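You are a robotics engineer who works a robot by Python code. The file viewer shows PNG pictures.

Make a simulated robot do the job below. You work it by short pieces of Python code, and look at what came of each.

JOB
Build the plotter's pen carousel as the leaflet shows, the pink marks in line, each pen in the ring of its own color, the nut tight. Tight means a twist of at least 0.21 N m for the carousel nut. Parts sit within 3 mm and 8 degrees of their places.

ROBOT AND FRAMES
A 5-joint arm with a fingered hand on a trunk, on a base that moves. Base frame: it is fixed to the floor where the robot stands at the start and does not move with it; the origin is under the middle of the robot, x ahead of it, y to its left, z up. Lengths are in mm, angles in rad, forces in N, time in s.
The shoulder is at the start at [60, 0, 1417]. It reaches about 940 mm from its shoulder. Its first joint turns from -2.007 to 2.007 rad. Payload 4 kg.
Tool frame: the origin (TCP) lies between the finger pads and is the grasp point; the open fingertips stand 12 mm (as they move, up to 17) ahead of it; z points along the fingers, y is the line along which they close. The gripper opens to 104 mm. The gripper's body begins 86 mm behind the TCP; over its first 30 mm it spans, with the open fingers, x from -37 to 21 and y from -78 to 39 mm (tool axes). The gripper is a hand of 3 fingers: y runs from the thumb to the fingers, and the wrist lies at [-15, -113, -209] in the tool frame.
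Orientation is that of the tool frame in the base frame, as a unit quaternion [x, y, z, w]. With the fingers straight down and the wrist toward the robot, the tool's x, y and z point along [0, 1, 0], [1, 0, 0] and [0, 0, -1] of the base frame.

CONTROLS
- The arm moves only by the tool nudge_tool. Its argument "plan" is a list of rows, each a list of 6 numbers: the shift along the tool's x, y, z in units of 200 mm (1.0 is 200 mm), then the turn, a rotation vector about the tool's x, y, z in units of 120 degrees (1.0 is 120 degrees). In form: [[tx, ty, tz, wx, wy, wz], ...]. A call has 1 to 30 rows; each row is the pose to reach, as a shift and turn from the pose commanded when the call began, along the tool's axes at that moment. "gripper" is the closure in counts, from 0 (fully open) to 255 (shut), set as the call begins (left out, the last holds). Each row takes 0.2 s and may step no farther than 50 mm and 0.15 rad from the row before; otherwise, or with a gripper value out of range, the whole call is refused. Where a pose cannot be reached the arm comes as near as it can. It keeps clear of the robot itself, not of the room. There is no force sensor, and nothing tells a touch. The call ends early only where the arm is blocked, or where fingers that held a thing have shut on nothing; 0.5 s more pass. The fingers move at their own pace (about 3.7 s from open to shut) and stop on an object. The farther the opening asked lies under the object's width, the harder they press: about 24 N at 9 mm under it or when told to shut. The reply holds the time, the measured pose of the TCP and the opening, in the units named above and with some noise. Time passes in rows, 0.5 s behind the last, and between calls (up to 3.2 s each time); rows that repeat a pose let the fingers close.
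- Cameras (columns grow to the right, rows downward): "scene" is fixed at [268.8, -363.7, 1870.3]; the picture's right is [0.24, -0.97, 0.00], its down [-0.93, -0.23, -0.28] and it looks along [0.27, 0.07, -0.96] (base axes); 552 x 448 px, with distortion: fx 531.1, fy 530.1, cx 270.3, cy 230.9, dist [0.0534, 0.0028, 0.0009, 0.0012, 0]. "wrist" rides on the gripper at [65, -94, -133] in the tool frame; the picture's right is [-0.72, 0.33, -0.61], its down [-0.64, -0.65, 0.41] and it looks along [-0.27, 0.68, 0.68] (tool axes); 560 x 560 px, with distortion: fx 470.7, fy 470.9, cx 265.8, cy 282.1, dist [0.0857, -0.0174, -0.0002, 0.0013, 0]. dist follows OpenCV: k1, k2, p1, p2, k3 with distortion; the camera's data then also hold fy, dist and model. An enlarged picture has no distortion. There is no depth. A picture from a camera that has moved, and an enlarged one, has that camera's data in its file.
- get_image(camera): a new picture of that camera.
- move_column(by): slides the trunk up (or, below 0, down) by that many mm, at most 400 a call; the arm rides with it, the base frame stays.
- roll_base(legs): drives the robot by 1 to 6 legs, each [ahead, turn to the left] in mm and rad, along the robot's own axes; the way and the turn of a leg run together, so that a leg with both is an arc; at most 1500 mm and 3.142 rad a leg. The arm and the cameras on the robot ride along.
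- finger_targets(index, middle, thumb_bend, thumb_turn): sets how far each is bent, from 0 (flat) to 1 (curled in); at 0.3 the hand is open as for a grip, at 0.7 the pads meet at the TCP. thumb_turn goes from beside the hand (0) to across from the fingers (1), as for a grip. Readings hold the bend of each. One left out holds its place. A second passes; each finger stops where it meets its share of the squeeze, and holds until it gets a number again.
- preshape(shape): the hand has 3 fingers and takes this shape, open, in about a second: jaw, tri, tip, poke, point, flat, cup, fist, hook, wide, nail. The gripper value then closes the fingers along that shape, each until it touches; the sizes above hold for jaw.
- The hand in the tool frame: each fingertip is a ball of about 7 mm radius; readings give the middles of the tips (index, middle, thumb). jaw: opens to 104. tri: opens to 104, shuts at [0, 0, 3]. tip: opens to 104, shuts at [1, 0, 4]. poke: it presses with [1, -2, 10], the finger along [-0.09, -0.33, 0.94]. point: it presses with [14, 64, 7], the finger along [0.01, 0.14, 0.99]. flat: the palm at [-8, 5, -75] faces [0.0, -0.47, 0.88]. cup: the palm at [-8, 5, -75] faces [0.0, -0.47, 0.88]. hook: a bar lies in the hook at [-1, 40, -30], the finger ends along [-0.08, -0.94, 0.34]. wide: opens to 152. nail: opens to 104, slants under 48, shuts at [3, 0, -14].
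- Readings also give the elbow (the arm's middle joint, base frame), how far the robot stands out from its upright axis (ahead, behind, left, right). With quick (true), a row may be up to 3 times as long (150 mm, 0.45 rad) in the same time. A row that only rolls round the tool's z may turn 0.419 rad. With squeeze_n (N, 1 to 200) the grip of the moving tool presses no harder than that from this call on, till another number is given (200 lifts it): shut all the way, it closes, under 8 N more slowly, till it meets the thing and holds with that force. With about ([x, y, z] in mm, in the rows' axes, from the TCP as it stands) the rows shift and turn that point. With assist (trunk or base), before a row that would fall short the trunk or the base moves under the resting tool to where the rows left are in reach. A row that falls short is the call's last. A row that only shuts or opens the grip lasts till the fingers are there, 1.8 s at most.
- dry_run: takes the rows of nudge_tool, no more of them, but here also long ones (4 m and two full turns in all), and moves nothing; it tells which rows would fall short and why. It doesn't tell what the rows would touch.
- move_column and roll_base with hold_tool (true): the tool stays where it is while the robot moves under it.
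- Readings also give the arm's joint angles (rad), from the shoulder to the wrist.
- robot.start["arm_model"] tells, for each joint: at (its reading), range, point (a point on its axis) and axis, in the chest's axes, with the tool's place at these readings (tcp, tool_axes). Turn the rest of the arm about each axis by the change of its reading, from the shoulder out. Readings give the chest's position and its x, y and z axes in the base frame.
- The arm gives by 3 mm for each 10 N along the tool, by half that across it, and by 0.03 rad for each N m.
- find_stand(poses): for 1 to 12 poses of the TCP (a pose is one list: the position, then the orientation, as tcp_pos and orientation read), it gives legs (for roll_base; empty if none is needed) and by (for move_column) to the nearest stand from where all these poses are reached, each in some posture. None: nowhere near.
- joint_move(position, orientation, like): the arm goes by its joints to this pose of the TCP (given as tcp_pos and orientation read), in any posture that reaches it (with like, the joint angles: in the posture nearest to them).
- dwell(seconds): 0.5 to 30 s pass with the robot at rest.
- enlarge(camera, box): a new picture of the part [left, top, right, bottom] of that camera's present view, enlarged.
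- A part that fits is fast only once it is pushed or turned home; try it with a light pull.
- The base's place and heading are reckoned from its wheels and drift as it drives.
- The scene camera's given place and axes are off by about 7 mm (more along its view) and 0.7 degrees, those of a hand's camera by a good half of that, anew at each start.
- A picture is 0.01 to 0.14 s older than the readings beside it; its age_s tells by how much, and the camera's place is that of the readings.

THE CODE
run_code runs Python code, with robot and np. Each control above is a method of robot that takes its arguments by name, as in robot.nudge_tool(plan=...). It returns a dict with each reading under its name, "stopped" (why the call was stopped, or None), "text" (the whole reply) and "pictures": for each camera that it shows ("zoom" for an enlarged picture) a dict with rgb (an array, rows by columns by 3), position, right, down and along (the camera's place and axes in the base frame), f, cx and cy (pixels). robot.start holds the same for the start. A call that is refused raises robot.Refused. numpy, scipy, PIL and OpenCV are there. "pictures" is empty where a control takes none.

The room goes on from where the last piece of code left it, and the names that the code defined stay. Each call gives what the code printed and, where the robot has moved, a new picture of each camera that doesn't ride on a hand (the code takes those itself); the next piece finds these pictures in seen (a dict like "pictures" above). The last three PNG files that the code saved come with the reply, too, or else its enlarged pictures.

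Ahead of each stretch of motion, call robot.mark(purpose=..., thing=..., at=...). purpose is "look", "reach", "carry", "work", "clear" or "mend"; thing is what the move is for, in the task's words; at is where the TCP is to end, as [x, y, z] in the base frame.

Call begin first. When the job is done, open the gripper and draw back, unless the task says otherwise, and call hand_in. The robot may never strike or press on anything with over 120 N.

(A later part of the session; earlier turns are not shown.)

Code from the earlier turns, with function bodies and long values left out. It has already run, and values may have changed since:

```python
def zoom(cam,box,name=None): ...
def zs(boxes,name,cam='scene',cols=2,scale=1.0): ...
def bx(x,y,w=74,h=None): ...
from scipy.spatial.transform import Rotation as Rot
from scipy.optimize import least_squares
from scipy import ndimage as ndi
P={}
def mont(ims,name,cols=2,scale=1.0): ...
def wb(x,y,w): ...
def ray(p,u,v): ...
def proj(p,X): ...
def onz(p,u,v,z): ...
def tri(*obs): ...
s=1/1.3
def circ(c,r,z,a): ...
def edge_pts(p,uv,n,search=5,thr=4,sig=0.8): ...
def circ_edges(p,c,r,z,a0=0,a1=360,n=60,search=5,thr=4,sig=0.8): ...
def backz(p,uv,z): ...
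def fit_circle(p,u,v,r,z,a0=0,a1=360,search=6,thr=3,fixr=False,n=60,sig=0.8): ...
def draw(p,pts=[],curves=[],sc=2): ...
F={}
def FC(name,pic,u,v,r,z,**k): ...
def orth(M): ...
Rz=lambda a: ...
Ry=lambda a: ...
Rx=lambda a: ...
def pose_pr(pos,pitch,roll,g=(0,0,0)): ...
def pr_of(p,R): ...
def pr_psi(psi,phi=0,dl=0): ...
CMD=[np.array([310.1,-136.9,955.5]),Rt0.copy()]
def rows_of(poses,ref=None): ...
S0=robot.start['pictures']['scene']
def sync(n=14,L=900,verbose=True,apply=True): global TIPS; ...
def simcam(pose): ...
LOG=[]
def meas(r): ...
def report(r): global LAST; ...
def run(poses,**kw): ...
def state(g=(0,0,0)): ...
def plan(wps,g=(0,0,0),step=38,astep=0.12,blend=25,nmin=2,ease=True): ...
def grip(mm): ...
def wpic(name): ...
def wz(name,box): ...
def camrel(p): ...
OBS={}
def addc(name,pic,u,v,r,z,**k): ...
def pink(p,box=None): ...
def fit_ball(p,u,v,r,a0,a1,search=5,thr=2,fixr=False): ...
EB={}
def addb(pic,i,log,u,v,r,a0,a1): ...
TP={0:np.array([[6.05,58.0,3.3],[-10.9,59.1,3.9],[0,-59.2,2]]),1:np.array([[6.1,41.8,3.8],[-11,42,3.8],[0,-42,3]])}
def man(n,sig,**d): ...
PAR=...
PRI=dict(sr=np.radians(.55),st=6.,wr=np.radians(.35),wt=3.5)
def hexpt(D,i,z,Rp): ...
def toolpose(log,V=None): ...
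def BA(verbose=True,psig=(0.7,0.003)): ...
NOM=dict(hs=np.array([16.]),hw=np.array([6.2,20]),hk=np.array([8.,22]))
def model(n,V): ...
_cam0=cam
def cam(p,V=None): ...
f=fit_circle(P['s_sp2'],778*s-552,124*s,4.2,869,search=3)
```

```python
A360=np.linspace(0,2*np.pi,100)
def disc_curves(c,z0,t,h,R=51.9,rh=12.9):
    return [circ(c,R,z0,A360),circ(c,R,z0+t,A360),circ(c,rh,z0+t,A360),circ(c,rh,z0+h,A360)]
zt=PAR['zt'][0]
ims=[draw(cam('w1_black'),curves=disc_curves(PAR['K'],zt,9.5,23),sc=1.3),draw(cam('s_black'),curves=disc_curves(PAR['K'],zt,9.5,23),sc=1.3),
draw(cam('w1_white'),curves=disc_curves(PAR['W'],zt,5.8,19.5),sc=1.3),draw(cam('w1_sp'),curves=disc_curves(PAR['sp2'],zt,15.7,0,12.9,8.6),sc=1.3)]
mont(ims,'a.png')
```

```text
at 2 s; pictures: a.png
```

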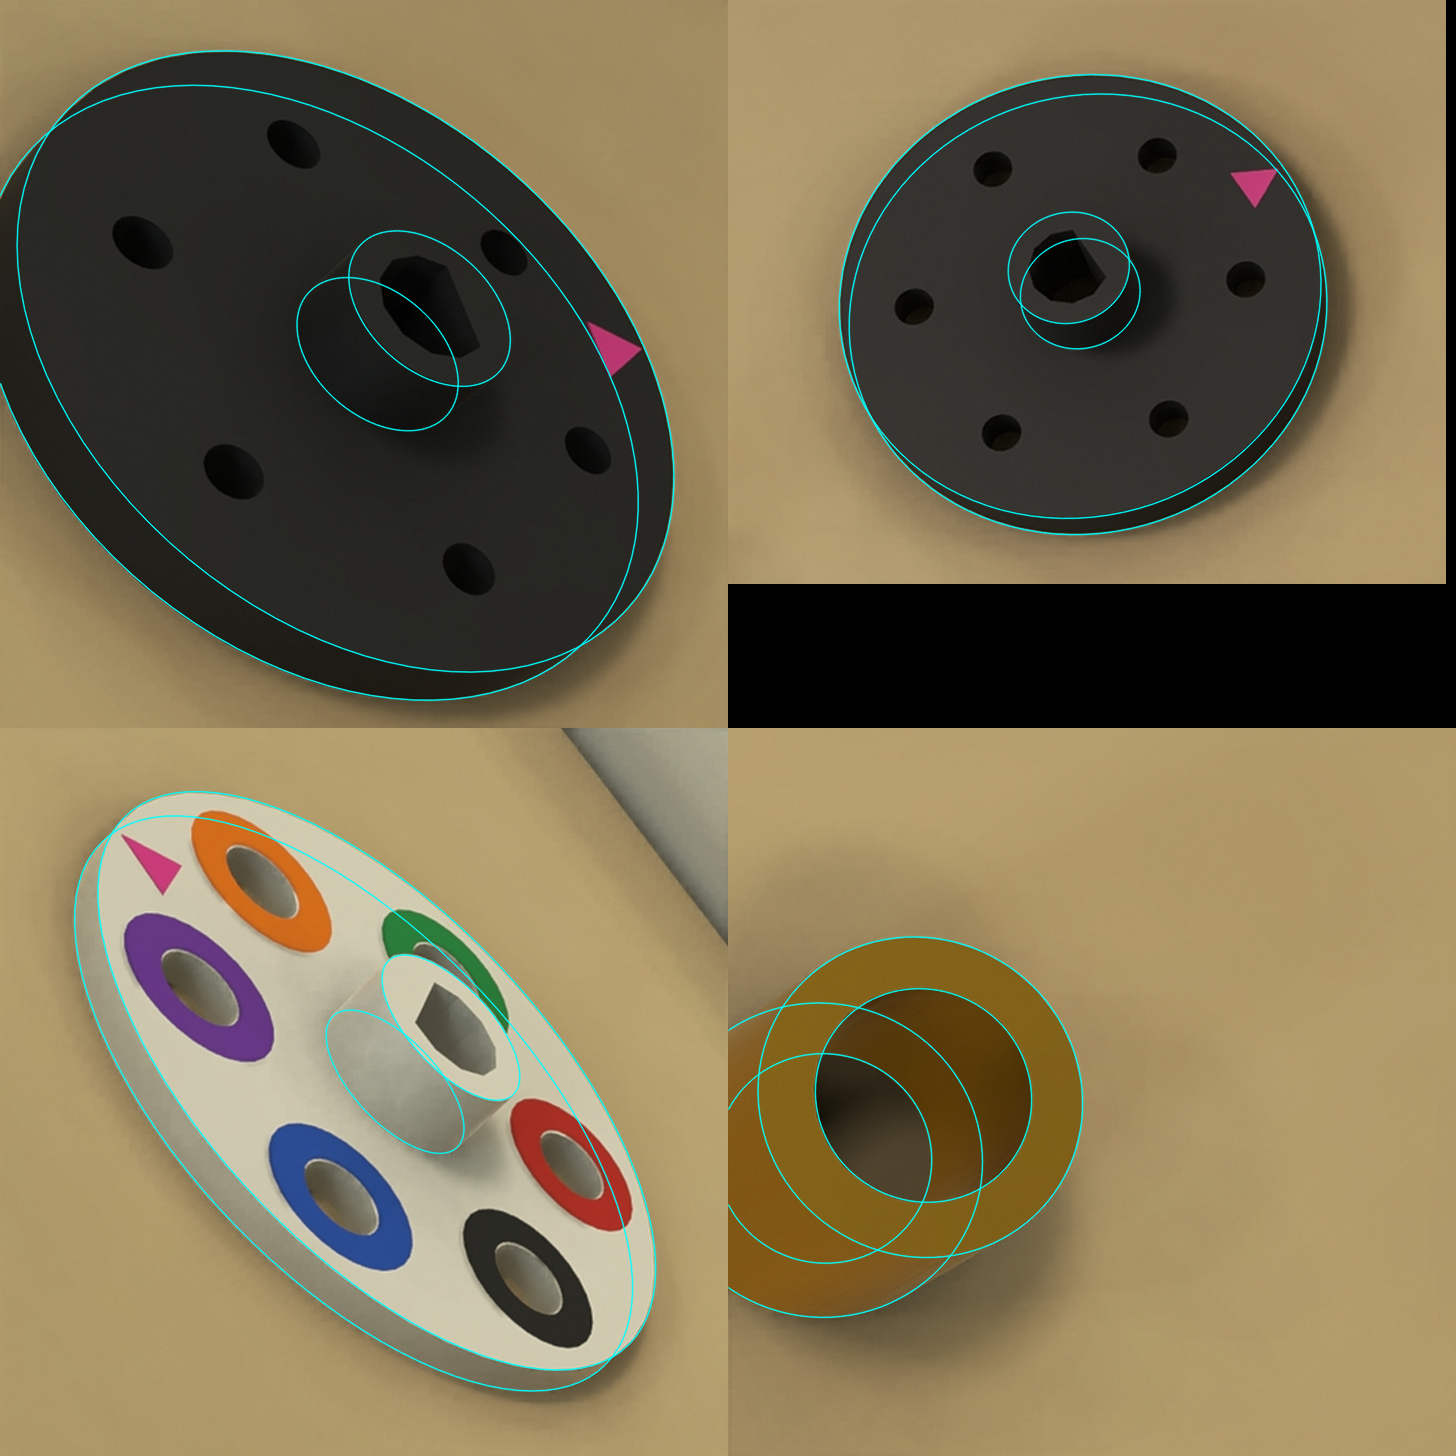

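```python
NOM['hk']=np.array([10.,24]); PAR['hk']=np.zeros(2)
for k in NOM: PRI[k]=0.15
PRI['fs']=0.004; PRI['fw']=0.002
BA(verbose=False); print(PAR['K'],PAR['zt'],PAR['Rp'],PAR['fs'])
G=np.array([-1.8,0,3.5])
pt,ro,_=pr_psi(26.7)
K=PAR['K']
robot.mark(purpose='reach',thing='black carousel disc',at=[655,-53,876])
r=run(plan([[K[0],K[1],1080,pt,ro]],G),gripper=grip(42))
TP[len(LOG)-1]=sync(apply=False).copy()
def wzat(name,X,w):
    c=cam(dict(P['w0'],log=len(LOG)-1)); uv=proj(c,X)[0]
    return wz(name,wb(uv[0],uv[1],w))
def szat(name,X,w):
    uv=proj(cam(S0),X)[0]; P[name]=zoom('scene',[float(v) for v in bx(uv[0],uv[1],w)]); return P[name]
wzat('w2_white',[*PAR['W'][:2],860],130)
szat('s2_hand',CMD[0],80)
def column(by):
    r=robot.move_column(by=by); CMD[0]=CMD[0]+[0,0,by]; sync(); report(r); return r
r=column(-175); TP[len(LOG)-1]=TIPS.copy()
```

```text
cost 15.712656542506569 189
[654.329 -53.458  -0.715] [850.808] [35.725] [-0.005]
t 4.3 stopped None tcp [ 652.4  -50.6 1082.2] err [-0.782  0.094 -0.357] rot [ 0.163 -0.053 -0.148] open 39.6 bend [0.54, 0.54, 0.55, 1.0] tips [[5.5, 28.0, 3.5], [-11.0, 28.1, 4.2], [-0.4, -29.3, 2.9]] chest [1.1, 0.7, 1418.0]
sync d [ 0.04  -0.062  0.117] [ 0.006  0.003 -0.004] rms 0.26 tips [[6.1, 28.0, 3.9], [-10.8, 28.0, 3.9], [0.0, -29.0, 2.9]]
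sync d [-0.843  0.877 -0.857] [-0.026  0.028 -0.025] rms 0.26 tips [[5.9, 28.0, 4.1], [-11.1, 28.0, 4.0], [-0.2, -29.1, 2.8]]
t 7.0 stopped None tcp [652.7 -49.1 907.5] err [0.361 0.718 0.8  ] rot [ 0.063 -0.113 -0.013] open 39.6 bend [0.54, 0.54, 0.55, 1.0] tips [[5.5, 28.0, 3.5], [-11.0, 28.1, 4.2], [-0.4, -29.3, 2.9]] chest [-0.7, -0.2, 1243.3]
at 7 s; pictures: scene, 104_zoom.png, 105_zoom.png
```

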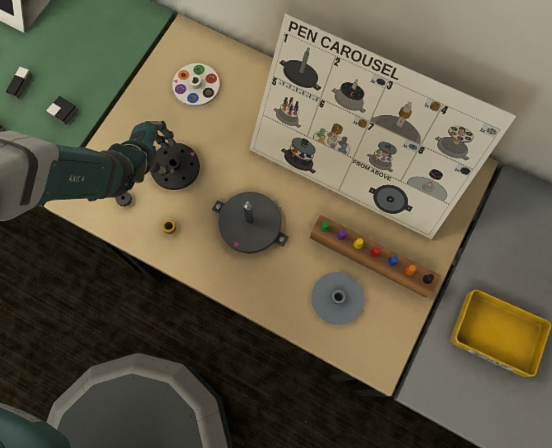

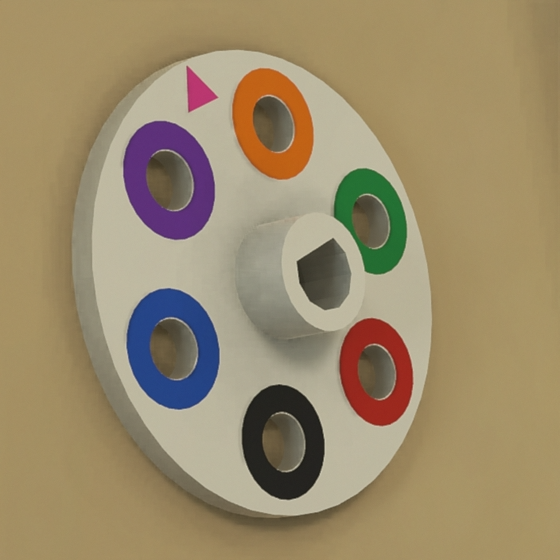

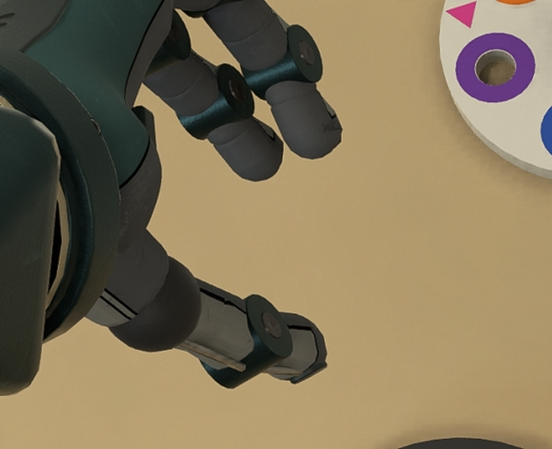

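```python
wpic('w3'); wzat('w3_black',[*K[:2],862],300); wzat('w3_fing',CMD[0]+CMD[1]@[0,5,0],220); szat('s3_hand',CMD[0],80)
print(camrel(P['w2_white']),camrel(P['w3']))
mont([P[k]['rgb'] for k in ['w2_white','s2_hand','w3','w3_black','w3_fing','s3_hand']],'a.png',cols=3)
```

```text
(array([  66.738,  -95.082, -130.79 ]), array([ 0.001, -0.136,  0.084])) (array([  64.932,  -94.982, -131.81 ]), array([ 0.05 , -0.009, -0.011]))
at 7 s; pictures: a.png
```

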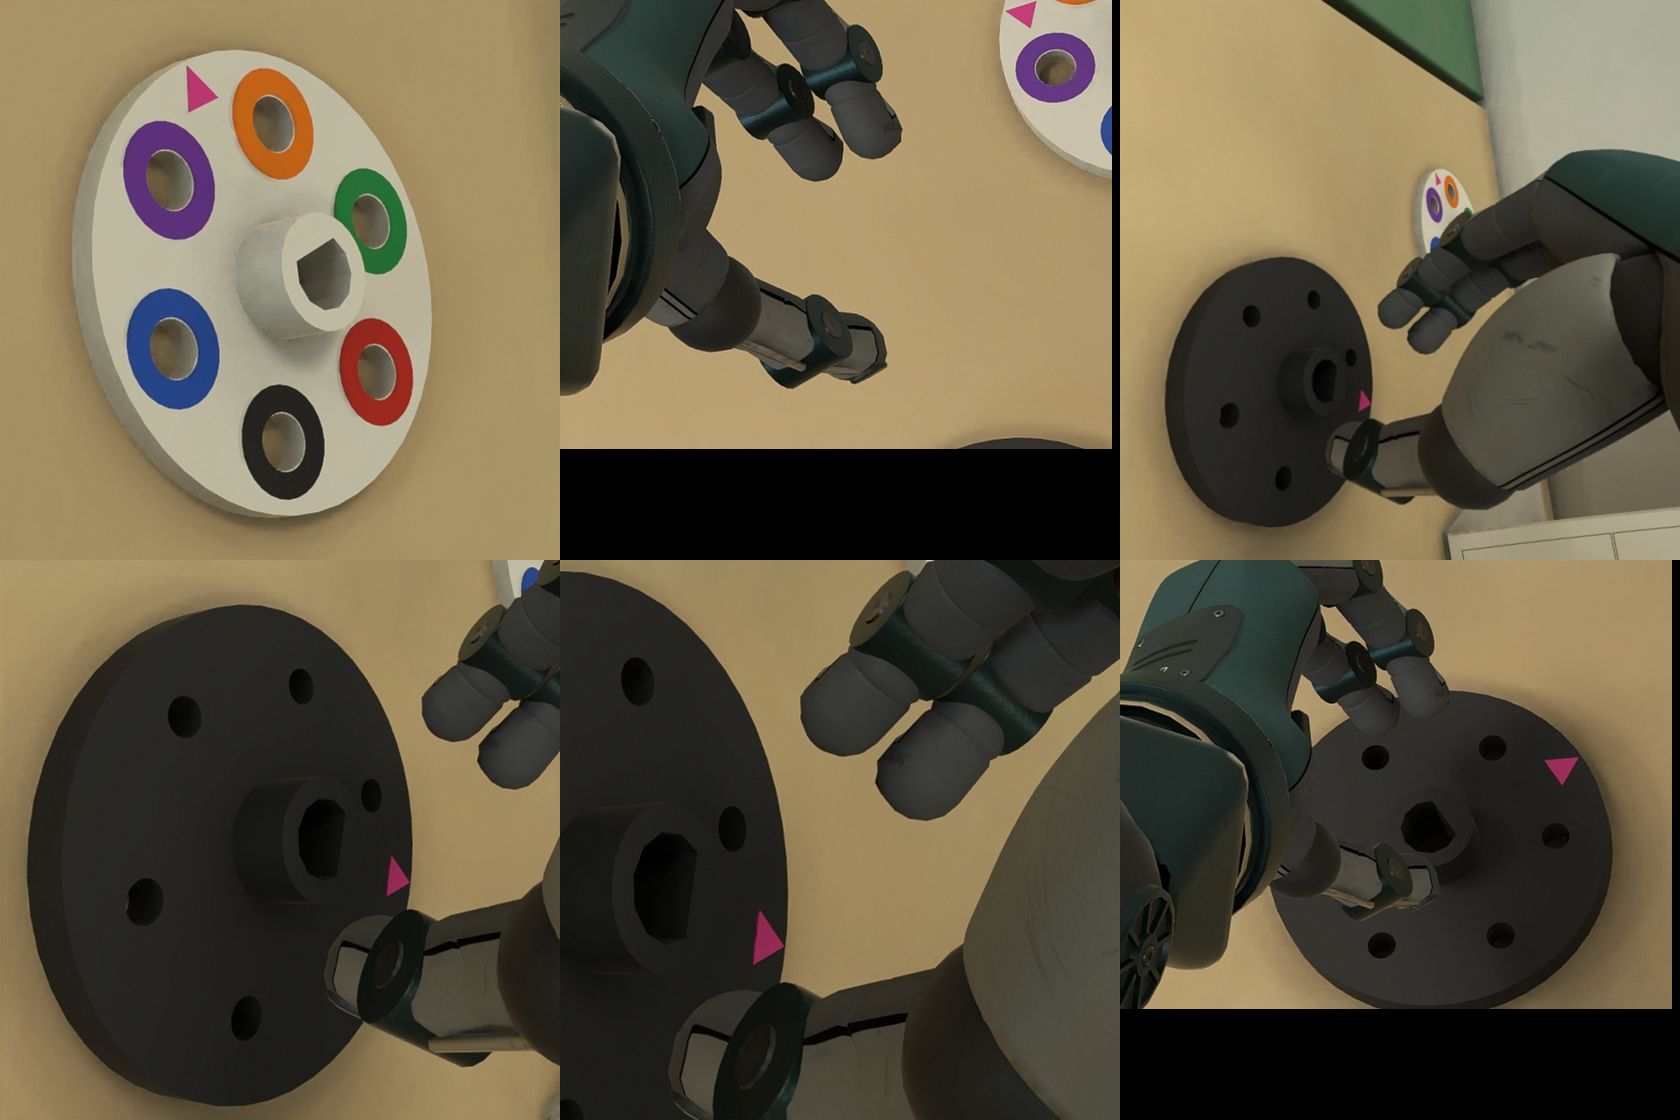

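```python
def autoc(pic,n,r,search=7,thr=1.5,sig=0.4,X=None,**k):
    c=cam(pic); X=model(n,PAR) if X is None else X; uv=proj(c,X)[0]
    f=fit_circle(c,*uv,r,X[2],search=search,thr=thr,**k); f['pic']=pic; F[(pic,n)]=f
    print(pic,n,'d',f['c']-X[:2],'r',round(f['r'],2),'rms',round(f['rms'],2),f['n'])
    OBS[(pic,n)]=(proj(c,[*f['c'],X[2]])[0],sig); return f
def autob(pic,log,i,a0,a1,rad=7.2,sig=2.0,search=7):
    c=cam(pic); X=model(('tip',log,i),PAR); uv=proj(c,X)[0]; d=np.linalg.norm(X-c['position'])
    cc,ar,e=fit_ball(c,*uv,rad/((X-c['position'])@c['along'])*c['f'],a0,a1,search=search)
    OBS[(pic,('tip',log,i))]=(cc,sig); EB.setdefault(pic,[]).extend([e,cc]); print(pic,i,cc-uv,'rad',round(ar*d,2))
for i in (0,1,2,3,5): autoc('w2_white','wr%d'%i,12.55)
for i in range(5): autoc('w3_black','kh%d'%i,4.2,thr=0.8)
autob('s2_hand',2,0,220,380); autob('s2_hand',2,1,220,380); autob('s2_hand',2,2,-20,90,7.8)
autob('w3_fing',3,0,140,300); autob('w3_fing',3,1,140,300)
BA()
mont([draw(P[k],EB[k],sc=1) for k in ['s2_hand','w3_fing']],'a.png')
```

```text
w2_white wr0 d [ 3.1   -0.573] r 12.64 rms 0.03 60
w2_white wr1 d [ 0.985 -0.387] r 14.47 rms 0.22 24
w2_white wr2 d [ 3.157 -0.852] r 12.62 rms 0.02 60
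w2_white wr3 d [ 3.275 -0.82 ] r 12.62 rms 0.03 60
w2_white wr5 d [ 3.219 -0.553] r 12.64 rms 0.03 60
w3_black kh0 d [1.121 0.411] r 4.18 rms 0.03 60
w3_black kh1 d [1.073 0.357] r 4.18 rms 0.02 60
w3_black kh2 d [1.118 0.306] r 4.19 rms 0.02 60
w3_black kh3 d [1.206 0.308] r 4.19 rms 0.13 60
w3_black kh4 d [1.234 0.362] r 4.19 rms 0.02 60
s2_hand 0 [-2.871  6.403] rad 7.51
s2_hand 1 [-1.111  9.287] rad 7.21
s2_hand 2 [-4.909 14.217] rad 9.28
w3_fing 0 [-1.389  1.157] rad 6.9
w3_fing 1 [-1.929 -1.767] rad 7.12
  res w2_white wr1 [ 6.748 -1.345]
  res s2_hand ('tip', 2, 2) [ 1.892 -6.362]
cost 74.56918881294631 231
sr [ 0.597 -0.334  0.019] +- [0.08 0.1  0.14]
st [-0.962 -0.757 14.018] +- [2.12 1.72 3.66]
wr [-0.164 -0.485  0.104] +- [0.14 0.11 0.11]
wt [0.603 2.237 7.349] +- [0.52 0.53 0.52]
zt [850.652] +- [0.63]
Rp [35.816] +- [0.09]
K [655.47  -53.587 -40.92 ] +- [0.63 0.48 0.15]
W [854.899 -41.725  95.638] +- [1.01 0.78 0.15]
sp1 [595.03  112.289] +- [0.71 0.66]
sp2 [523.319 -82.592] +- [0.55 0.5 ]
nut [559.077  25.971] +- [0.59 0.54]
cov [ 465.318 -444.422] +- [1.14 1.03]
('pose', 1) [ 0.145 -0.035  0.119  0.033  0.019 -0.074] +- [0.43 0.44 0.47 0.1  0.1  0.09]
scL [ 590.886 -167.427  857.978] +- [0.65 0.52 0.65]
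scR [ 554.128 -310.466  858.152] +- [0.88 0.74 1.06]
bmark [ 519.103 -225.131  868.55 ] +- [0.71 0.6  0.64]
('pose', 0) [ 0.564 -0.147  0.219 -0.007 -0.04   0.031] +- [0.63 0.59 0.62 0.14 0.12 0.1 ]
kmark [689.377 -82.886 860.833] +- [0.71 0.52 0.66]
wmark [850.565   2.912 856.789] +- [1.04 0.79 0.68]
stud [ 572.631 -238.852  975.245] +- [0.9  0.68 0.61]
pgreen [ 585.436 -388.491  920.982] +- [1.11 0.98 1.01]
pblue [ 550.007 -527.422  920.159] +- [1.33 1.27 1.34]
ppurple [ 576.639 -423.094  920.658] +- [1.16 1.07 0.82]
rkT [ 571.306 -364.843  896.117] +- [1.01 0.89 0.9 ]
rkB [ 571.035 -364.329  851.001] +- [1.03 0.92 0.97]
hs [0.013] +- [0.12]
hw [ 0.049 -0.046] +- [0.12 0.12]
hk [-0.016  0.006] +- [0.1  0.14]
fs [-0.004] +- [0.]
fw [0.001] +- [0.]
('pose', 2) [-0.344  0.476 -0.667  0.02   0.047 -0.024] +- [0.52 0.5  0.57 0.11 0.11 0.1 ]
('pose', 3) [-0.341 -0.274  0.149  0.015 -0.037 -0.059] +- [0.49 0.49 0.49 0.13 0.12 0.11]
at 7 s; pictures: a.png
```

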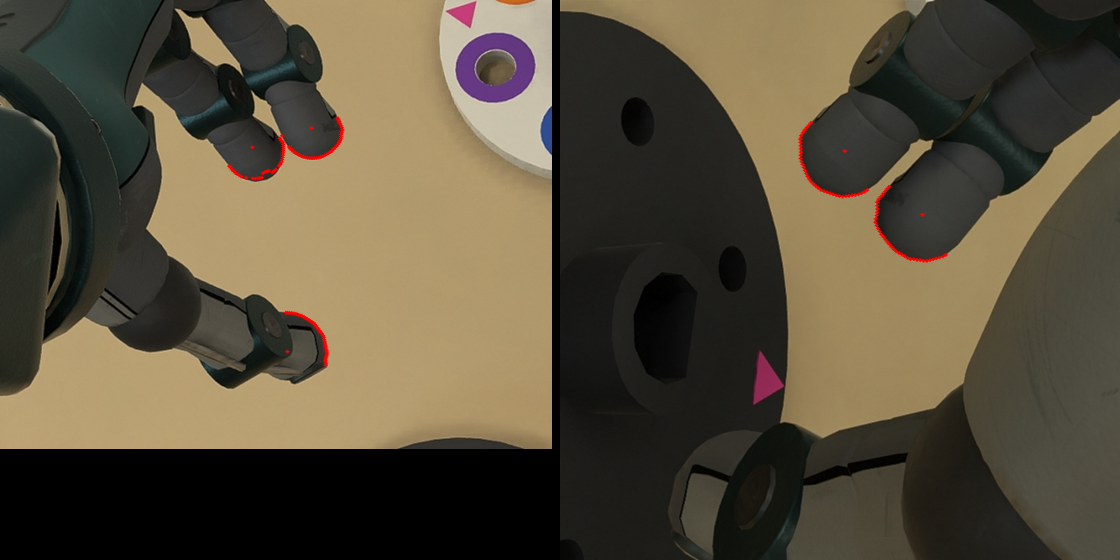

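```python
autoc('w2_white','wr1',12.55,search=4); del OBS[('s2_hand',('tip',2,2))]
BA(verbose=False); K=PAR['K'].copy(); zt=PAR['zt'][0]; print(K,zt,PAR['Rp'])
zk=zt+10+11.6
r=run(plan([[K[0],K[1],zk,pt,ro]],G,step=12),gripper=grip(36))
def hold(n=1,**kw): return run([(CMD[0].copy(),CMD[1].copy())]*n,**kw)
r=hold(1,gripper=255,squeeze_n=8)
TP[len(LOG)-1]=sync(apply=False).copy()
wzat('w4_black',[*K[:2],862],330); szat('s4_hand',CMD[0],80)
mont([P[k]['rgb'] for k in ['w4_black','s4_hand']],'a.png',scale=1.3)
```

```text
w2_white wr1 d [0.212 0.024] r 12.61 rms 0.03 60
cost 19.19001705627258 229
[655.657 -53.451  -0.715] 850.4311043197997 [35.875]
t 8.4 stopped None tcp [652.3 -49.3 875.7] err [-2.21   1.388  1.112] rot [ 0.163 -0.053 -0.158] open 35.8 bend [0.57, 0.56, 0.56, 1.0] tips [[5.7, 23.9, 3.5], [-10.8, 25.2, 3.8], [-0.7, -25.7, 2.9]] chest [-1.0, -0.1, 1243.3]
t 9.9 stopped None tcp [652.1 -49.7 876. ] err [-2.41   0.988  1.412] rot [ 0.163 -0.053 -0.158] open 17.8 bend [0.64, 0.64, 0.62, 1.0] tips [[6.6, 14.7, 3.9], [-10.7, 14.9, 4.5], [-0.6, -18.9, 3.2]] chest [-0.9, -0.2, 1243.3]
sync d [-0.013 -0.099  0.138] [ 0.001 -0.004  0.   ] rms 0.26 tips [[6.0, 14.9, 4.2], [-10.9, 15.1, 3.9], [0.1, -19.0, 3.0]]
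at 10 s; pictures: scene, a.png
```

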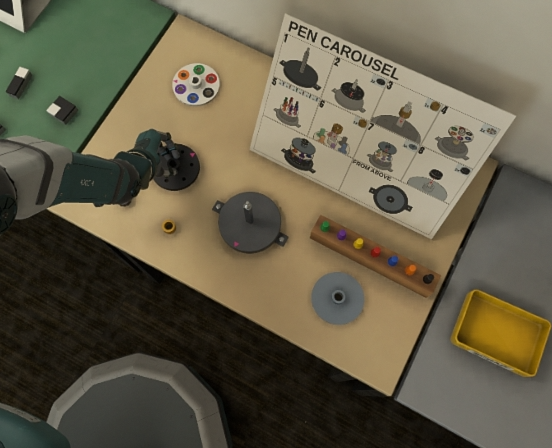

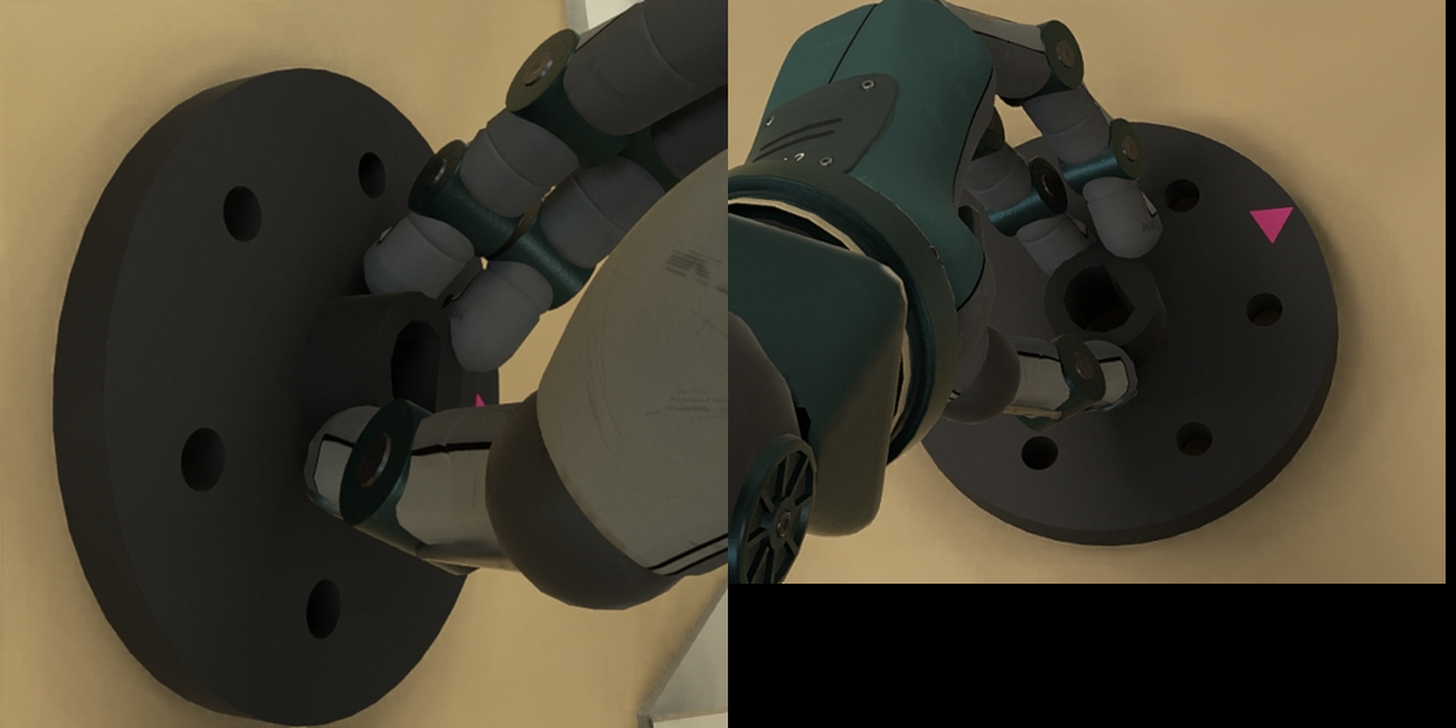

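```python
RP=35.9
def holes(r,z): return [((RP*np.cos(np.radians(30+60*i)),RP*np.sin(np.radians(30+60*i))),r,z,'all') for i in range(6)]
MK=holes(4.2,10)+[((0,0),51.95,10,'all'),((0,0),51.95,0,'near'),((0,0),12.95,24,'all')]
MW=holes(12.6,6.25)+[((0,0),51.95,6,'all'),((0,0),51.95,0,'near'),((0,0),12.95,20,'all')]
MS=[((0,0),12.92,16,'all'),((0,0),8.62,16,'all'),((0,0),12.92,0,'near')]
MC=[((0,0),51.95,4,'all'),((0,0),51.95,0,'near'),((0,0),12.95,18,'all'),((0,0),8.65,18,'all')]
def mpts(M,c,t,R,dens=1.0):
    X=[];Tg=[];I=[]
    v=R.T@(c['position']-t)
    for j,(cc,r,z,vis) in enumerate(M):
        n=int(np.clip(r*4,36,120)*dens); a=np.linspace(0,2*np.pi,n,endpoint=False)
        av=np.arctan2(v[1]-cc[1],v[0]-cc[0]); dv=np.hypot(v[0]-cc[0],v[1]-cc[1])
        if vis=='near': a=a[np.cos(a-av)>r/dv+0.05]
        if vis=='far': a=a[np.cos(a-av)<r/dv-0.05]
        if vis=='side':
            if dv<=r: continue
            h=np.arccos(r/dv); zz=np.linspace(z[0],z[1],max(8,int(abs(z[1]-z[0])*1.2)))
            for sg in(1,-1):
                X.append(np.array([[cc[0]+r*np.cos(av+sg*h),cc[1]+r*np.sin(av+sg*h),q] for q in zz])); Tg.append(np.tile([0,0,1.],(len(zz),1))); I+=[j]*len(zz)
            continue
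        X.append(circ(cc,r,z,a)); Tg.append(np.stack([-np.sin(a),np.cos(a),0*a],1)); I+=[j]*len(a)
    return np.concatenate(X),np.concatenate(Tg),np.array(I)
def fitpose(M,cams,t,R,dof=(1,1,1,1,1,1),searches=(12,8,5,3,2),thr=0.7,sig=1.0,prior=(10,0.2),mask=None):
    t=np.array(t,float); dof=np.array(dof,bool)
    for sr in searches:
        data=[]
        for c in cams:
            X,Tg,I=mpts(M,c,t,R); uv=proj(c,t+X@R.T); tg=proj(c,t+(X+.01*Tg)@R.T)-uv
            nn=np.stack([tg[:,1],-tg[:,0]],1); nn/=np.linalg.norm(nn,axis=1)[:,None]
            if mask is not None:
                ok=mask(c,t+X@R.T); X,uv,nn,I=X[ok],uv[ok],nn[ok],I[ok]
            e,idx=edge_pts(c,uv,nn,sr,thr,sig); data.append((c,X[idx],e,nn[idx],I[idx]))
        def f(x):
            d=np.zeros(6); d[dof]=x; R2=Rot.from_rotvec(d[3:]).as_matrix()@R
            return np.concatenate([((proj(c,t+d[:3]+X@R2.T)-e)*nn).sum(1) for c,X,e,nn,I in data]+[d[:3]/prior[0],d[3:]/prior[1]])
        so=least_squares(f,np.zeros(dof.sum()),loss='cauchy',f_scale=max(.4,sr/6),x_scale=np.array([1,1,1,.02,.02,.02])[dof])
        d=np.zeros(6); d[dof]=so.x; t=t+d[:3]; R=Rot.from_rotvec(d[3:]).as_matrix()@R
    res=so.fun[:-6]; good=np.abs(res)<1
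    return dict(t=t,R=R,n=int(good.sum()),N=len(res),rms=float(np.sqrt(np.mean(res[good]**2))),yaw=np.degrees(np.arctan2(R[1,0],R[0,0])),tilt=np.degrees(R[:2,2]),data=data,res=res)
def pf(n,f): print(n,f['t'],'yaw',round(f['yaw'],2),'tilt',f['tilt'],f['n'],f['N'],round(f['rms'],2))
def mdraw(M,c,f,sc=1.3):
    X,_,_=mpts(M,c,f['t'],f['R']); return draw(c,[proj(c,f['t']+X@f['R'].T)],sc=sc)
fs_=fitpose(MK,[cam('s4_hand')],[K[0],K[1],zt],Rz(K[2])); pf('scene',fs_)
fs2=fitpose(MK,[cam('s4_hand')],[K[0],K[1],zt],Rz(K[2]),dof=(1,1,0,0,0,1)); pf('scene flat',fs2)
fw_=fitpose(MK,[cam('w4_black')],fs2['t'],fs2['R']); pf('wrist',fw_)
print(camrel(P['w4_black']), LAST['joint angles'])
mont([mdraw(MK,cam('w4_black'),fw_),mdraw(MK,cam('s4_hand'),fs_)],'a.png')
```

```text
scene [654.735 -53.438 848.174] yaw -40.61 tilt [-0.088  0.034] 345 416 0.32
scene flat [653.894 -54.058 850.431] yaw -40.59 tilt [0. 0.] 343 414 0.35
wrist [654.354 -53.648 849.857] yaw -40.5 tilt [ 0.111 -0.032] 341 390 0.31
(array([  65.036,  -96.628, -132.113]), array([ 0.064, -0.086,  0.173])) [0.073, 1.004, 0.0, 1.784, 0.0, -0.387, -0.595]
at 10 s; pictures: a.png
```

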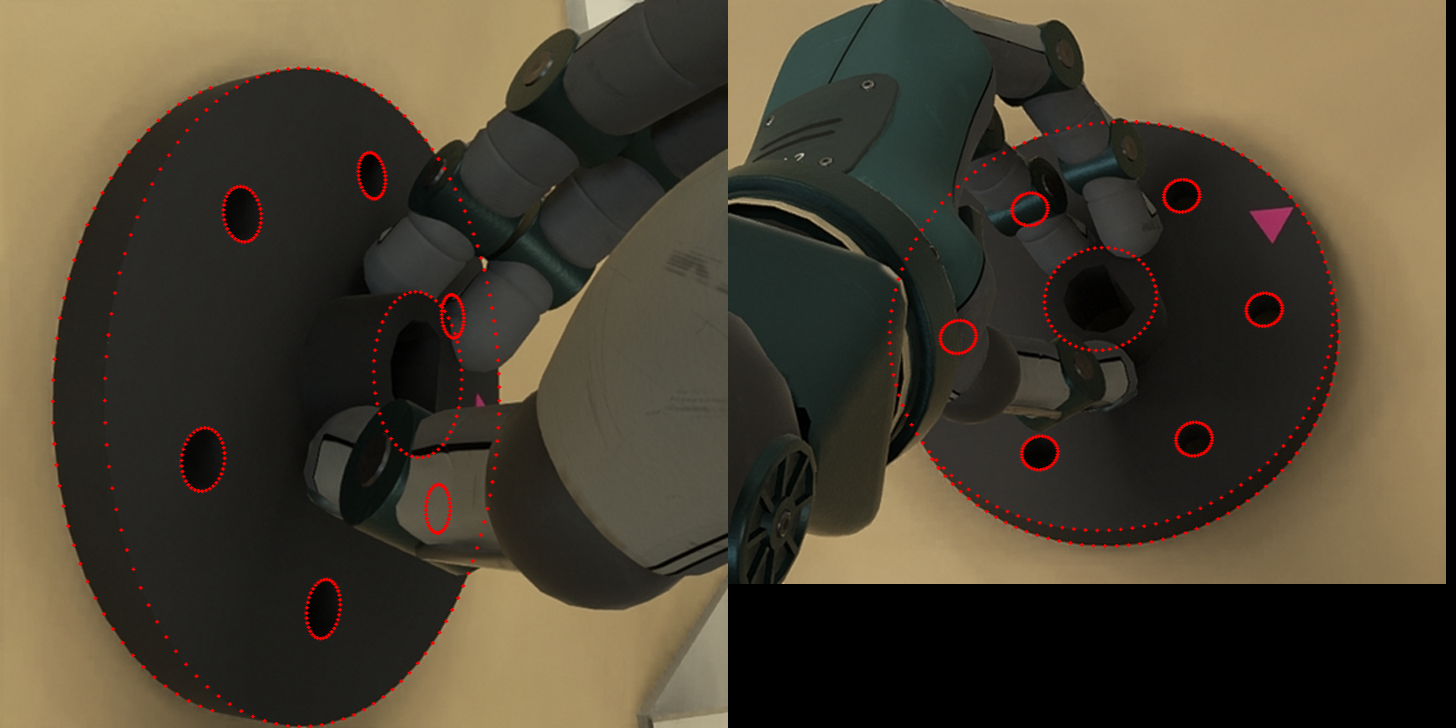

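```python
def inhand(f,log=None):
    pp,R=toolpose(len(LOG)-1 if log is None else log); return R.T@(f['t']-pp),R.T@f['R']
th,Rh=inhand(fw_); tp=(TIPS-th)@Rh; print('hub centre in tool',th+Rh@[0,0,21],'tips r,z',np.hypot(tp[:,0],tp[:,1]),tp[:,2]-10)
def easew(n):
    w=np.ones(n)
    for k,e in enumerate([.35,.7]):
        if k<n: w[k]=min(w[k],e); w[-1-k]=min(w[-1-k],e)
    return np.cumsum(w)/w.sum()
def stroke(p0,p1,psi0,psi1,g,n=None,phi=0,dl=0,lift=0,rate=5.0):
    n=n or int(np.ceil(abs(psi1-psi0)/rate+1.9)); p0=np.array(p0,float); p1=np.array(p1,float)
    return [pose_pr(p0+(p1-p0)*t+[0,0,lift*np.sin(np.pi*t)],*pr_psi(psi0+(psi1-psi0)*t,phi,dl)[:2],g)[:2] for t in easew(n)]
pk=np.array([K[0],K[1],zk])
robot.mark(purpose='work',thing='black carousel disc: turn its pink mark into line',at=[656,-53,875])
r=run(stroke(pk,pk-[0,0,0.5],26.7,-27,G))
def look(tag,M,t,R,w=330,sw=80,flat=None,show=True,**k):
    t=np.array(t,float); zc=np.mean([np.mean(m[2]) for m in M])
    wzat('w'+tag,t+R@[0,0,zc],w); szat('s'+tag,t+R@[0,0,zc],sw)
    cw,cs=cam('w'+tag),cam('s'+tag)
    fw=max((fitpose(M,[cw],t,R@Rz(np.radians(a)),**k) for a in (0,-4,4,-8,8,-13,13,-20,20)),key=lambda f:f['n']); pf('wrist',fw)
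    if flat is not None: fs=fitpose(M,[cs],[*fw['t'][:2],flat],Rz(np.radians(fw['yaw'])),dof=(1,1,0,0,0,1))
    else: fs=fitpose(M,[cs],fw['t'],fw['R'],dof=(1,1,0,0,0,1))
    pf('scene',fs)
    th,Rh=inhand(fw); tp=(np.array(LAST['fingertips'])-th)@Rh; print('origin in tool',th,'tips r',np.hypot(tp[:,0],tp[:,1]),'z',tp[:,2])
    if show: mont([mdraw(M,cw,fw),mdraw(M,cs,fs)],'a.png')
    return fw,fs
fw_,fs_=look('5',MK,[K[0],K[1],zt],Rz(np.radians(-40.6-53.7)),flat=zt)
```

```text
hub centre in tool [-1.674 -0.321  5.475] tips r,z [17.059 17.371 18.894] [ 9.351 16.003 12.619]
t 13.0 stopped None tcp [655.1 -54.3 876.1] err [-0.741 -1.109  0.646] rot [-0.225 -0.158  0.167] open 18.7 bend [0.63, 0.64, 0.62, 1.0] tips [[7.4, 15.0, 4.2], [-10.8, 14.9, 3.7], [-0.6, -18.9, 3.2]] chest [-0.9, -0.1, 1243.3]
wrist [654.935 -54.035 849.987] yaw -94.33 tilt [ 0.014 -0.348] 312 360 0.34
scene [655.414 -54.175 850.431] yaw -94.25 tilt [0. 0.] 205 259 0.42
origin in tool [-10.385  -0.33   23.612] tips r [17.705 17.072 18.752] z [24.793 18.362 22.486]
at 13 s; pictures: scene, a.png
```

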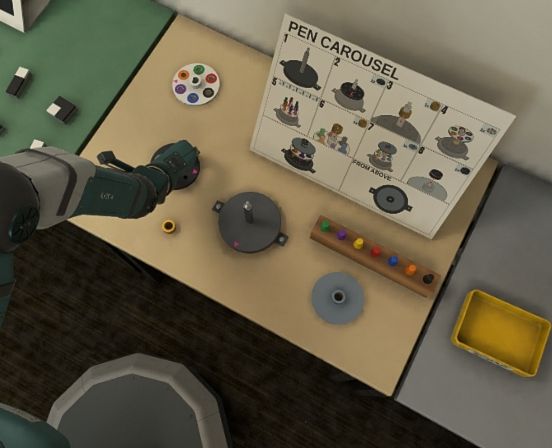

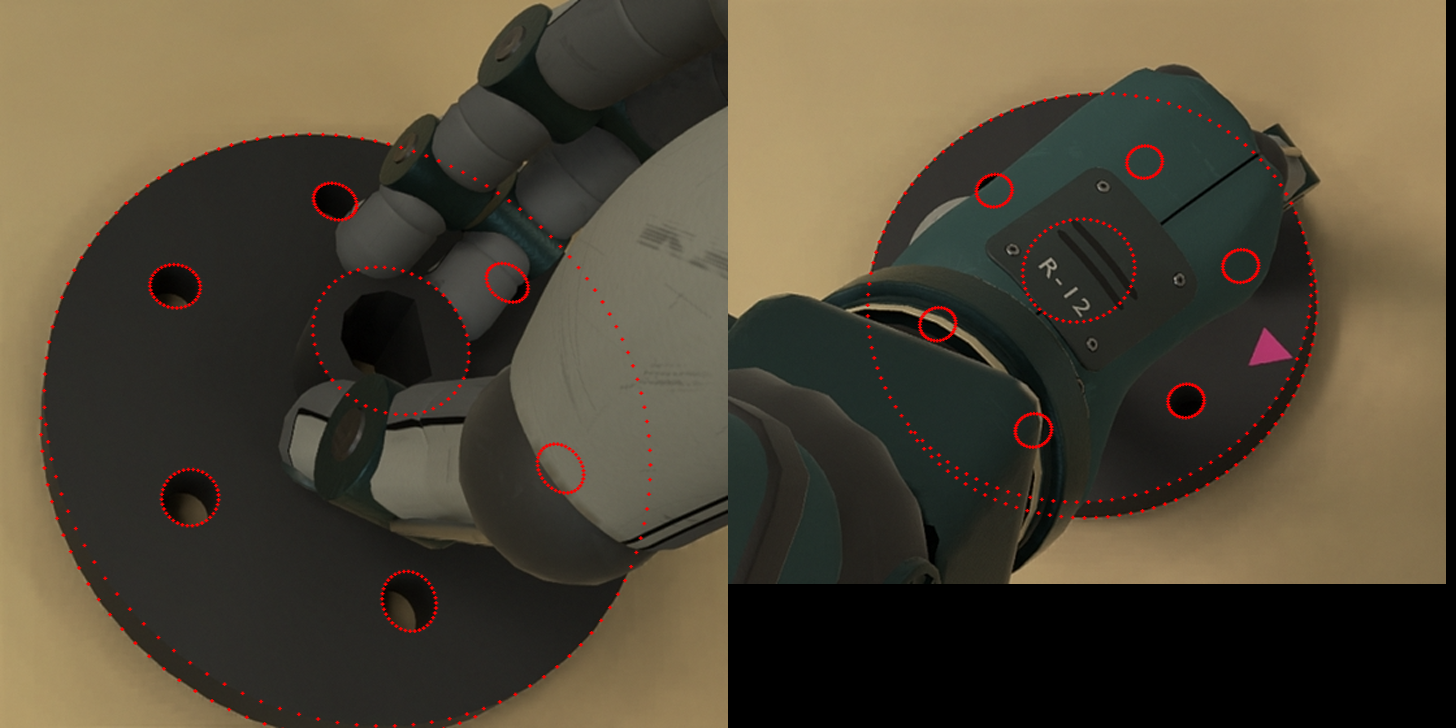

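```python
here=lambda:[(CMD[0].copy(),CMD[1].copy())]
pk=pk-[0,0,0.5]
r=run(here()+stroke(pk,pk,-27,27,G,rate=5.8,lift=1),gripper=grip(34))
r=run(here()+stroke(pk,pk-[0,0,0.3],27,-27,G),gripper=255)
fw_,fs_=look('6',MK,[K[0],K[1],zt],Rz(np.radians(-94.3-54)),flat=zt)
# the shaft, from the stored pictures
print((PAR['scL']+PAR['scR'])/2,PAR['stud'],np.degrees(np.arctan2(*(PAR['scL']-PAR['scR'])[1::-1]))+90, np.degrees(np.arctan2(*(PAR['bmark']-PAR['stud'])[1::-1])))
szat('s_shaft',PAR['stud']-[0,0,40],40)
mont([P['s_shaft']['rgb'],P['w0_tip']['rgb']],'b.png',scale=1.5)
```

```text
t 16.7 stopped None tcp [655.  -50.2 874.6] err [0.511 0.482 0.528] rot [-0.101 -0.191  0.04 ] open 33.8 bend [0.57, 0.57, 0.57, 1.0] tips [[5.8, 23.3, 4.2], [-10.5, 23.7, 3.9], [-0.3, -25.0, 2.0]] chest [-1.0, -0.1, 1243.3]
t 20.8 stopped None tcp [655.4 -54.8 875.6] err [-0.441 -1.609  0.446] rot [ 0.075 -0.104 -0.154] open 18.1 bend [0.66, 0.64, 0.62, 1.0] tips [[6.0, 13.2, 3.7], [-10.8, 14.3, 2.9], [0.6, -18.8, 3.7]] chest [-1.0, 0.0, 1243.3]
wrist [657.041 -55.049 846.324] yaw -136.11 tilt [-5.906 -1.254] 157 259 0.57
scene [652.089 -55.479 850.431] yaw -135.61 tilt [0. 0.] 152 221 0.38
origin in tool [-11.22    1.758  26.8  ] tips r [16.19  15.801 19.109] z [26.438 21.887 27.033]
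[ 572.303 -238.956  857.891] [ 572.263 -238.849  975.23 ] 165.51317261456768 165.54457371862097
at 21 s; pictures: scene, a.png, b.png
```

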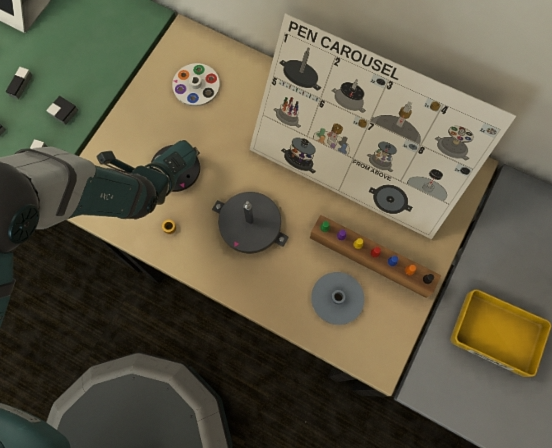

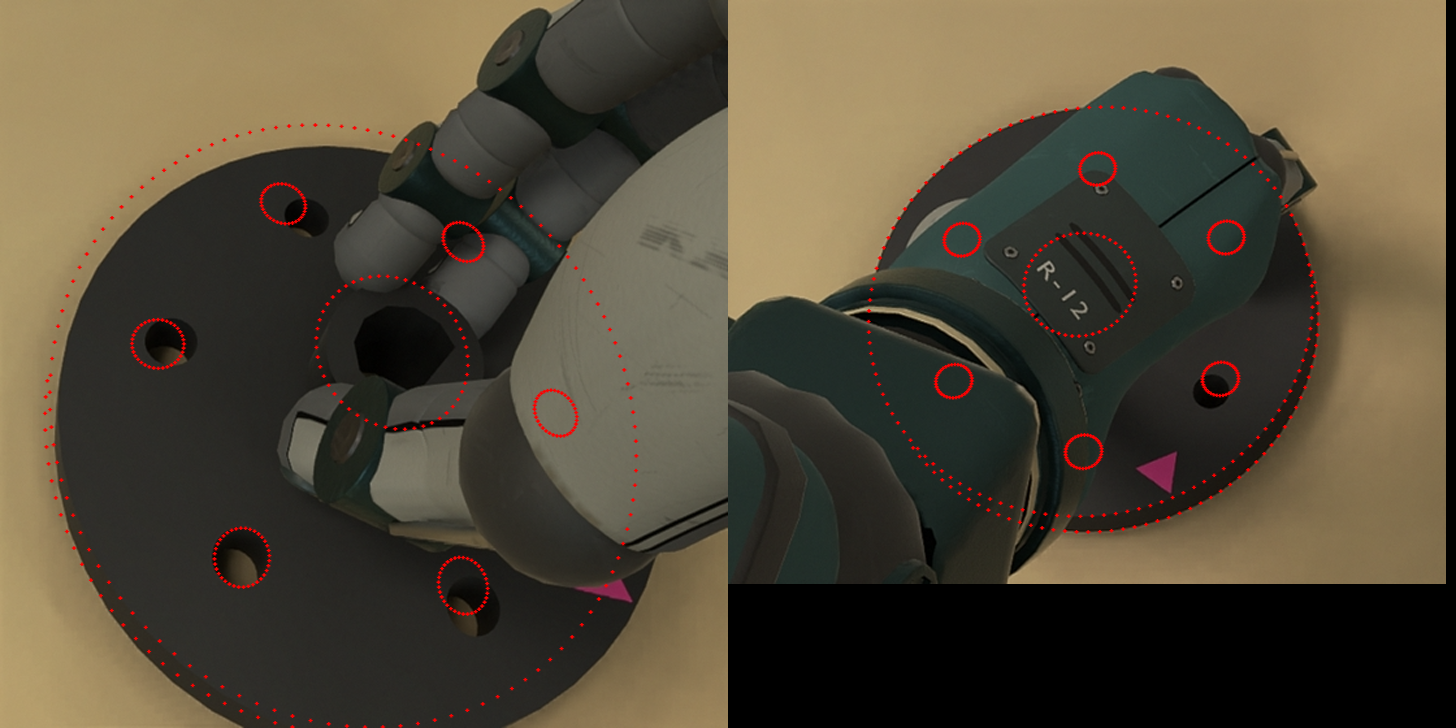

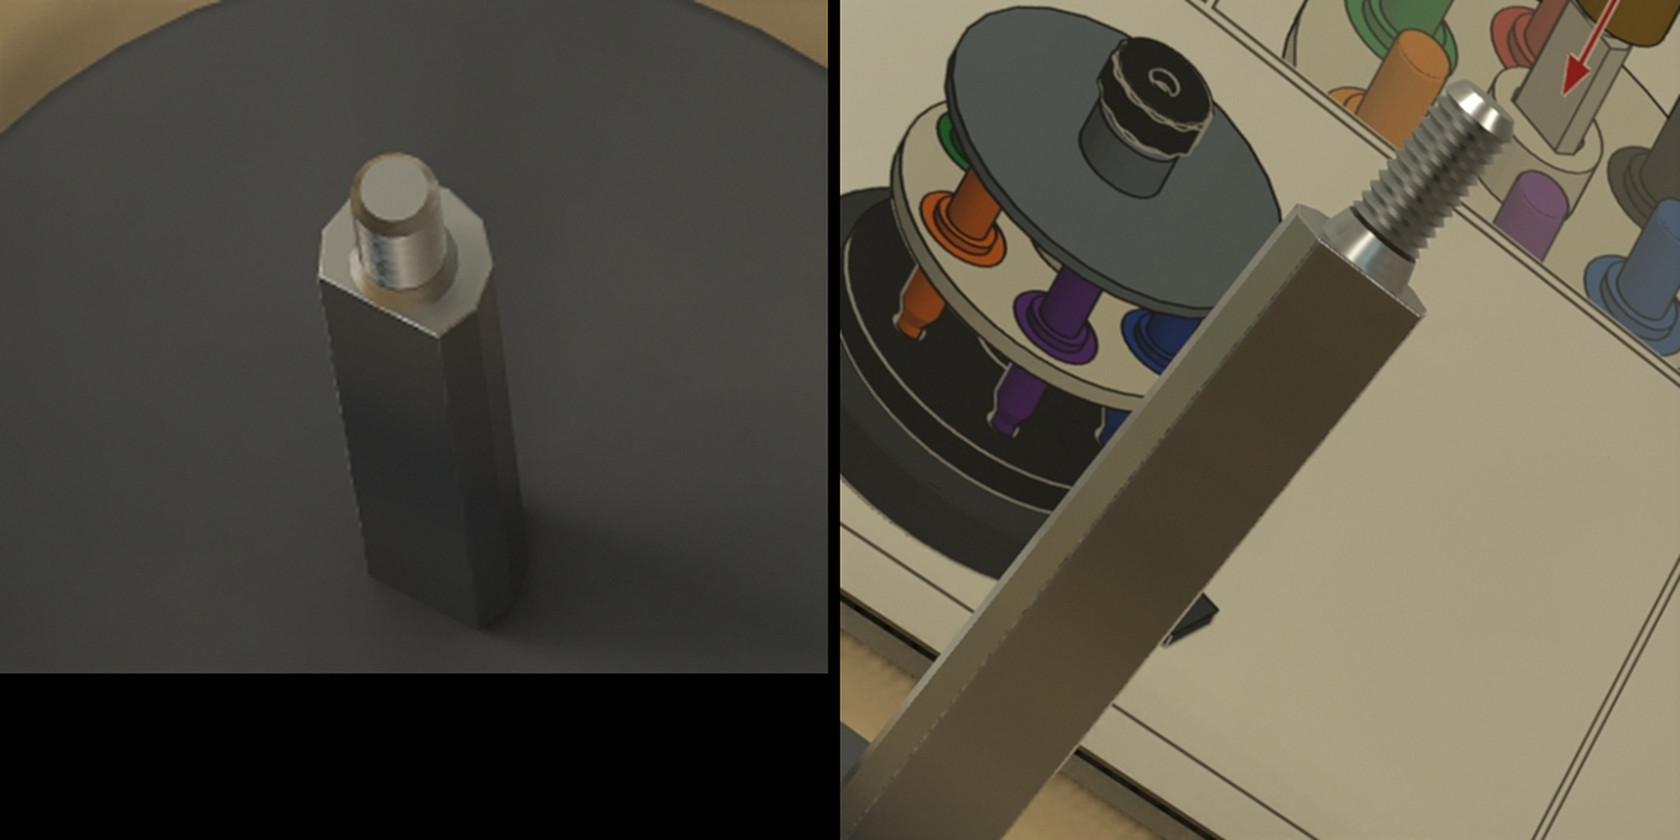

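```python
def gradimg(c,sig):
    img=np.sqrt(c['rgb'].astype(float)+4)
    gx=ndi.gaussian_filter(img,(sig,sig,0),order=(0,1,0)); gy=ndi.gaussian_filter(img,(sig,sig,0),order=(1,0,0))
    return gx*sig,gy*sig
def coarse(M,c,t,R,dxy=7,dyaw=20,stepxy=1.0,dz=(0,)):
    gx,gy=gradimg(c,2.0); H,W=gx.shape[:2]; best=[]
    g=np.arange(-dxy,dxy+.01,stepxy); D=np.array([[a,b,z] for a in g for b in g for z in dz])
    for yaw in np.arange(-dyaw,dyaw+.01,2):
        R2=R@Rz(np.radians(yaw)); X,Tg,I=mpts(M,c,t,R2,0.5)
        Xw=t+X@R2.T; uv=proj(c,Xw); tg=proj(c,Xw+.01*Tg@R2.T)-uv; nn=np.stack([tg[:,1],-tg[:,0]],1); nn/=np.linalg.norm(nn,axis=1)[:,None]
        U=proj(c,(Xw[None]+D[:,None]).reshape(-1,3)).reshape(len(D),-1,2).round().astype(int)
        ok=(U[...,0]>=0)&(U[...,0]<W)&(U[...,1]>=0)&(U[...,1]<H); u=U[...,0].clip(0,W-1); v=U[...,1].clip(0,H-1)
        gn=np.linalg.norm(gx[v,u]*nn[None,:,0,None]+gy[v,u]*nn[None,:,1,None],axis=2); gt=np.linalg.norm(-gx[v,u]*nn[None,:,1,None]+gy[v,u]*nn[None,:,0,None],axis=2)
        sc=(np.sqrt(np.clip(gn-gt,0,2))*ok).sum(1); k=sc.argmax(); best.append((sc[k],t+D[k],R2))
    best.sort(key=lambda b:-b[0]); return best[:3]
def bestfit(M,c,t,R,dxy=7,dyaw=20,dz=(0,),**k):
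    k.setdefault('searches',(7,5,3,2))
    return max((fitpose(M,[c],b[1],b[2],**k) for b in coarse(M,c,np.array(t,float),R,dxy,dyaw,dz=dz)),key=lambda f:f['n'])
def look(tag,M,t,R,w=330,sw=80,flat=None,show=True,dyaw=20,**k):
    t=np.array(t,float); zc=np.mean([np.mean(m[2]) for m in M])
    wzat('w'+tag,t+R@[0,0,zc],w); szat('s'+tag,t+R@[0,0,zc],sw)
    cw,cs=cam('w'+tag),cam('s'+tag)
    fw=bestfit(M,cw,t,R,dyaw=dyaw,**k); pf('wrist',fw)
    if flat is not None: fs=fitpose(M,[cs],[*fw['t'][:2],flat],Rz(np.radians(fw['yaw'])),dof=(1,1,0,0,0,1),searches=(7,5,3,2))
    else: fs=fitpose(M,[cs],fw['t'],fw['R'],dof=(1,1,0,0,0,1),searches=(7,5,3,2))
    pf('scene',fs)
    th,Rh=inhand(fw); tp=(np.array(LAST['fingertips'])-th)@Rh; print('origin in tool',th,'tips r',np.hypot(tp[:,0],tp[:,1]),'z',tp[:,2])
    if show: mont([mdraw(M,cw,fw),mdraw(M,cs,fs)],'a.png')
    return fw,fs
fw_,fs_=look('6',MK,[K[0],K[1],zt],Rz(np.radians(-94.3-54)),flat=zt)
SX=np.array([572.28,-238.9]); MA=np.radians(165.52)
cs=cam('s_shaft'); cw=cam('w0_tip')
a=tri((cs,319/1.5,275/1.5),(cw,(1319-840)/1.5,237/1.5)); b=tri((cs,438/1.5,336/1.5),(cw,(1425-840)/1.5,316/1.5)); print(a,b)
zs_=(a[0][2]+b[0][2])/2
for uv in [(319,275),(324,230),(447,188),(484,220),(494,266),(477,309),(438,336)]:
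    X=onz(cs,uv[0]/1.5,uv[1]/1.5,zs_); print('shaft',(Rz(-MA)@np.r_[X[:2]-SX,0])[:2])
for uv in [(368,574),(484,630)]:
    o,d=ray(cs,uv[0]/1.5,uv[1]/1.5); print([ (z,(Rz(-MA)@np.r_[onz(cs,uv[0]/1.5,uv[1]/1.5,z)[:2]-SX,0])[:2]) for z in (866,868.4)])
cs=cam('s_white')
for uv in [(330,808),(321,855),(339,870),(362,868),(380,854),(385,831),(375,812),(353,804)]:
    X=onz(cs,uv[0]*s,uv[1]*s-449,zt+20); print('bore',(Rz(-PAR['W'][2])@np.r_[X[:2]-PAR['W'][:2],0])[:2])
```

```text
wrist [652.312 -56.21  849.255] yaw -141.63 tilt [0.064 0.207] 298 340 0.36
scene [652.096 -55.493 850.431] yaw -141.64 tilt [0. 0.] 181 246 0.36
origin in tool [-13.487  -1.431  22.678] tips r [18.078 16.584 18.236] z [25.043 19.257 22.972]
(array([ 569.039, -231.822,  956.61 ]), [0.09, 0.09]) (array([ 565.79 , -243.877,  956.842]), [0.11, 0.11])
shaft [ 4.98  -5.931]
shaft [ 1.024 -7.638]
shaft [-7.749  0.154]
shaft [-6.661  4.577]
shaft [-3.254  7.502]
shaft [1.049 8.146]
shaft [4.955 6.312]
[(866, array([ 4.25 , -6.471])), (868.4, array([ 4.866, -5.989]))]
[(866, array([3.872, 6.319])), (868.4, array([4.488, 6.771]))]
bore [ 5.543 -6.963]
bore [5.269 5.239]
bore [0.53  8.444]
bore [-4.499  7.197]
bore [-7.843  3.081]
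bore [-7.862 -2.903]
bore [-4.717 -7.403]
bore [ 0.591 -8.725]
at 21 s; pictures: a.png
```

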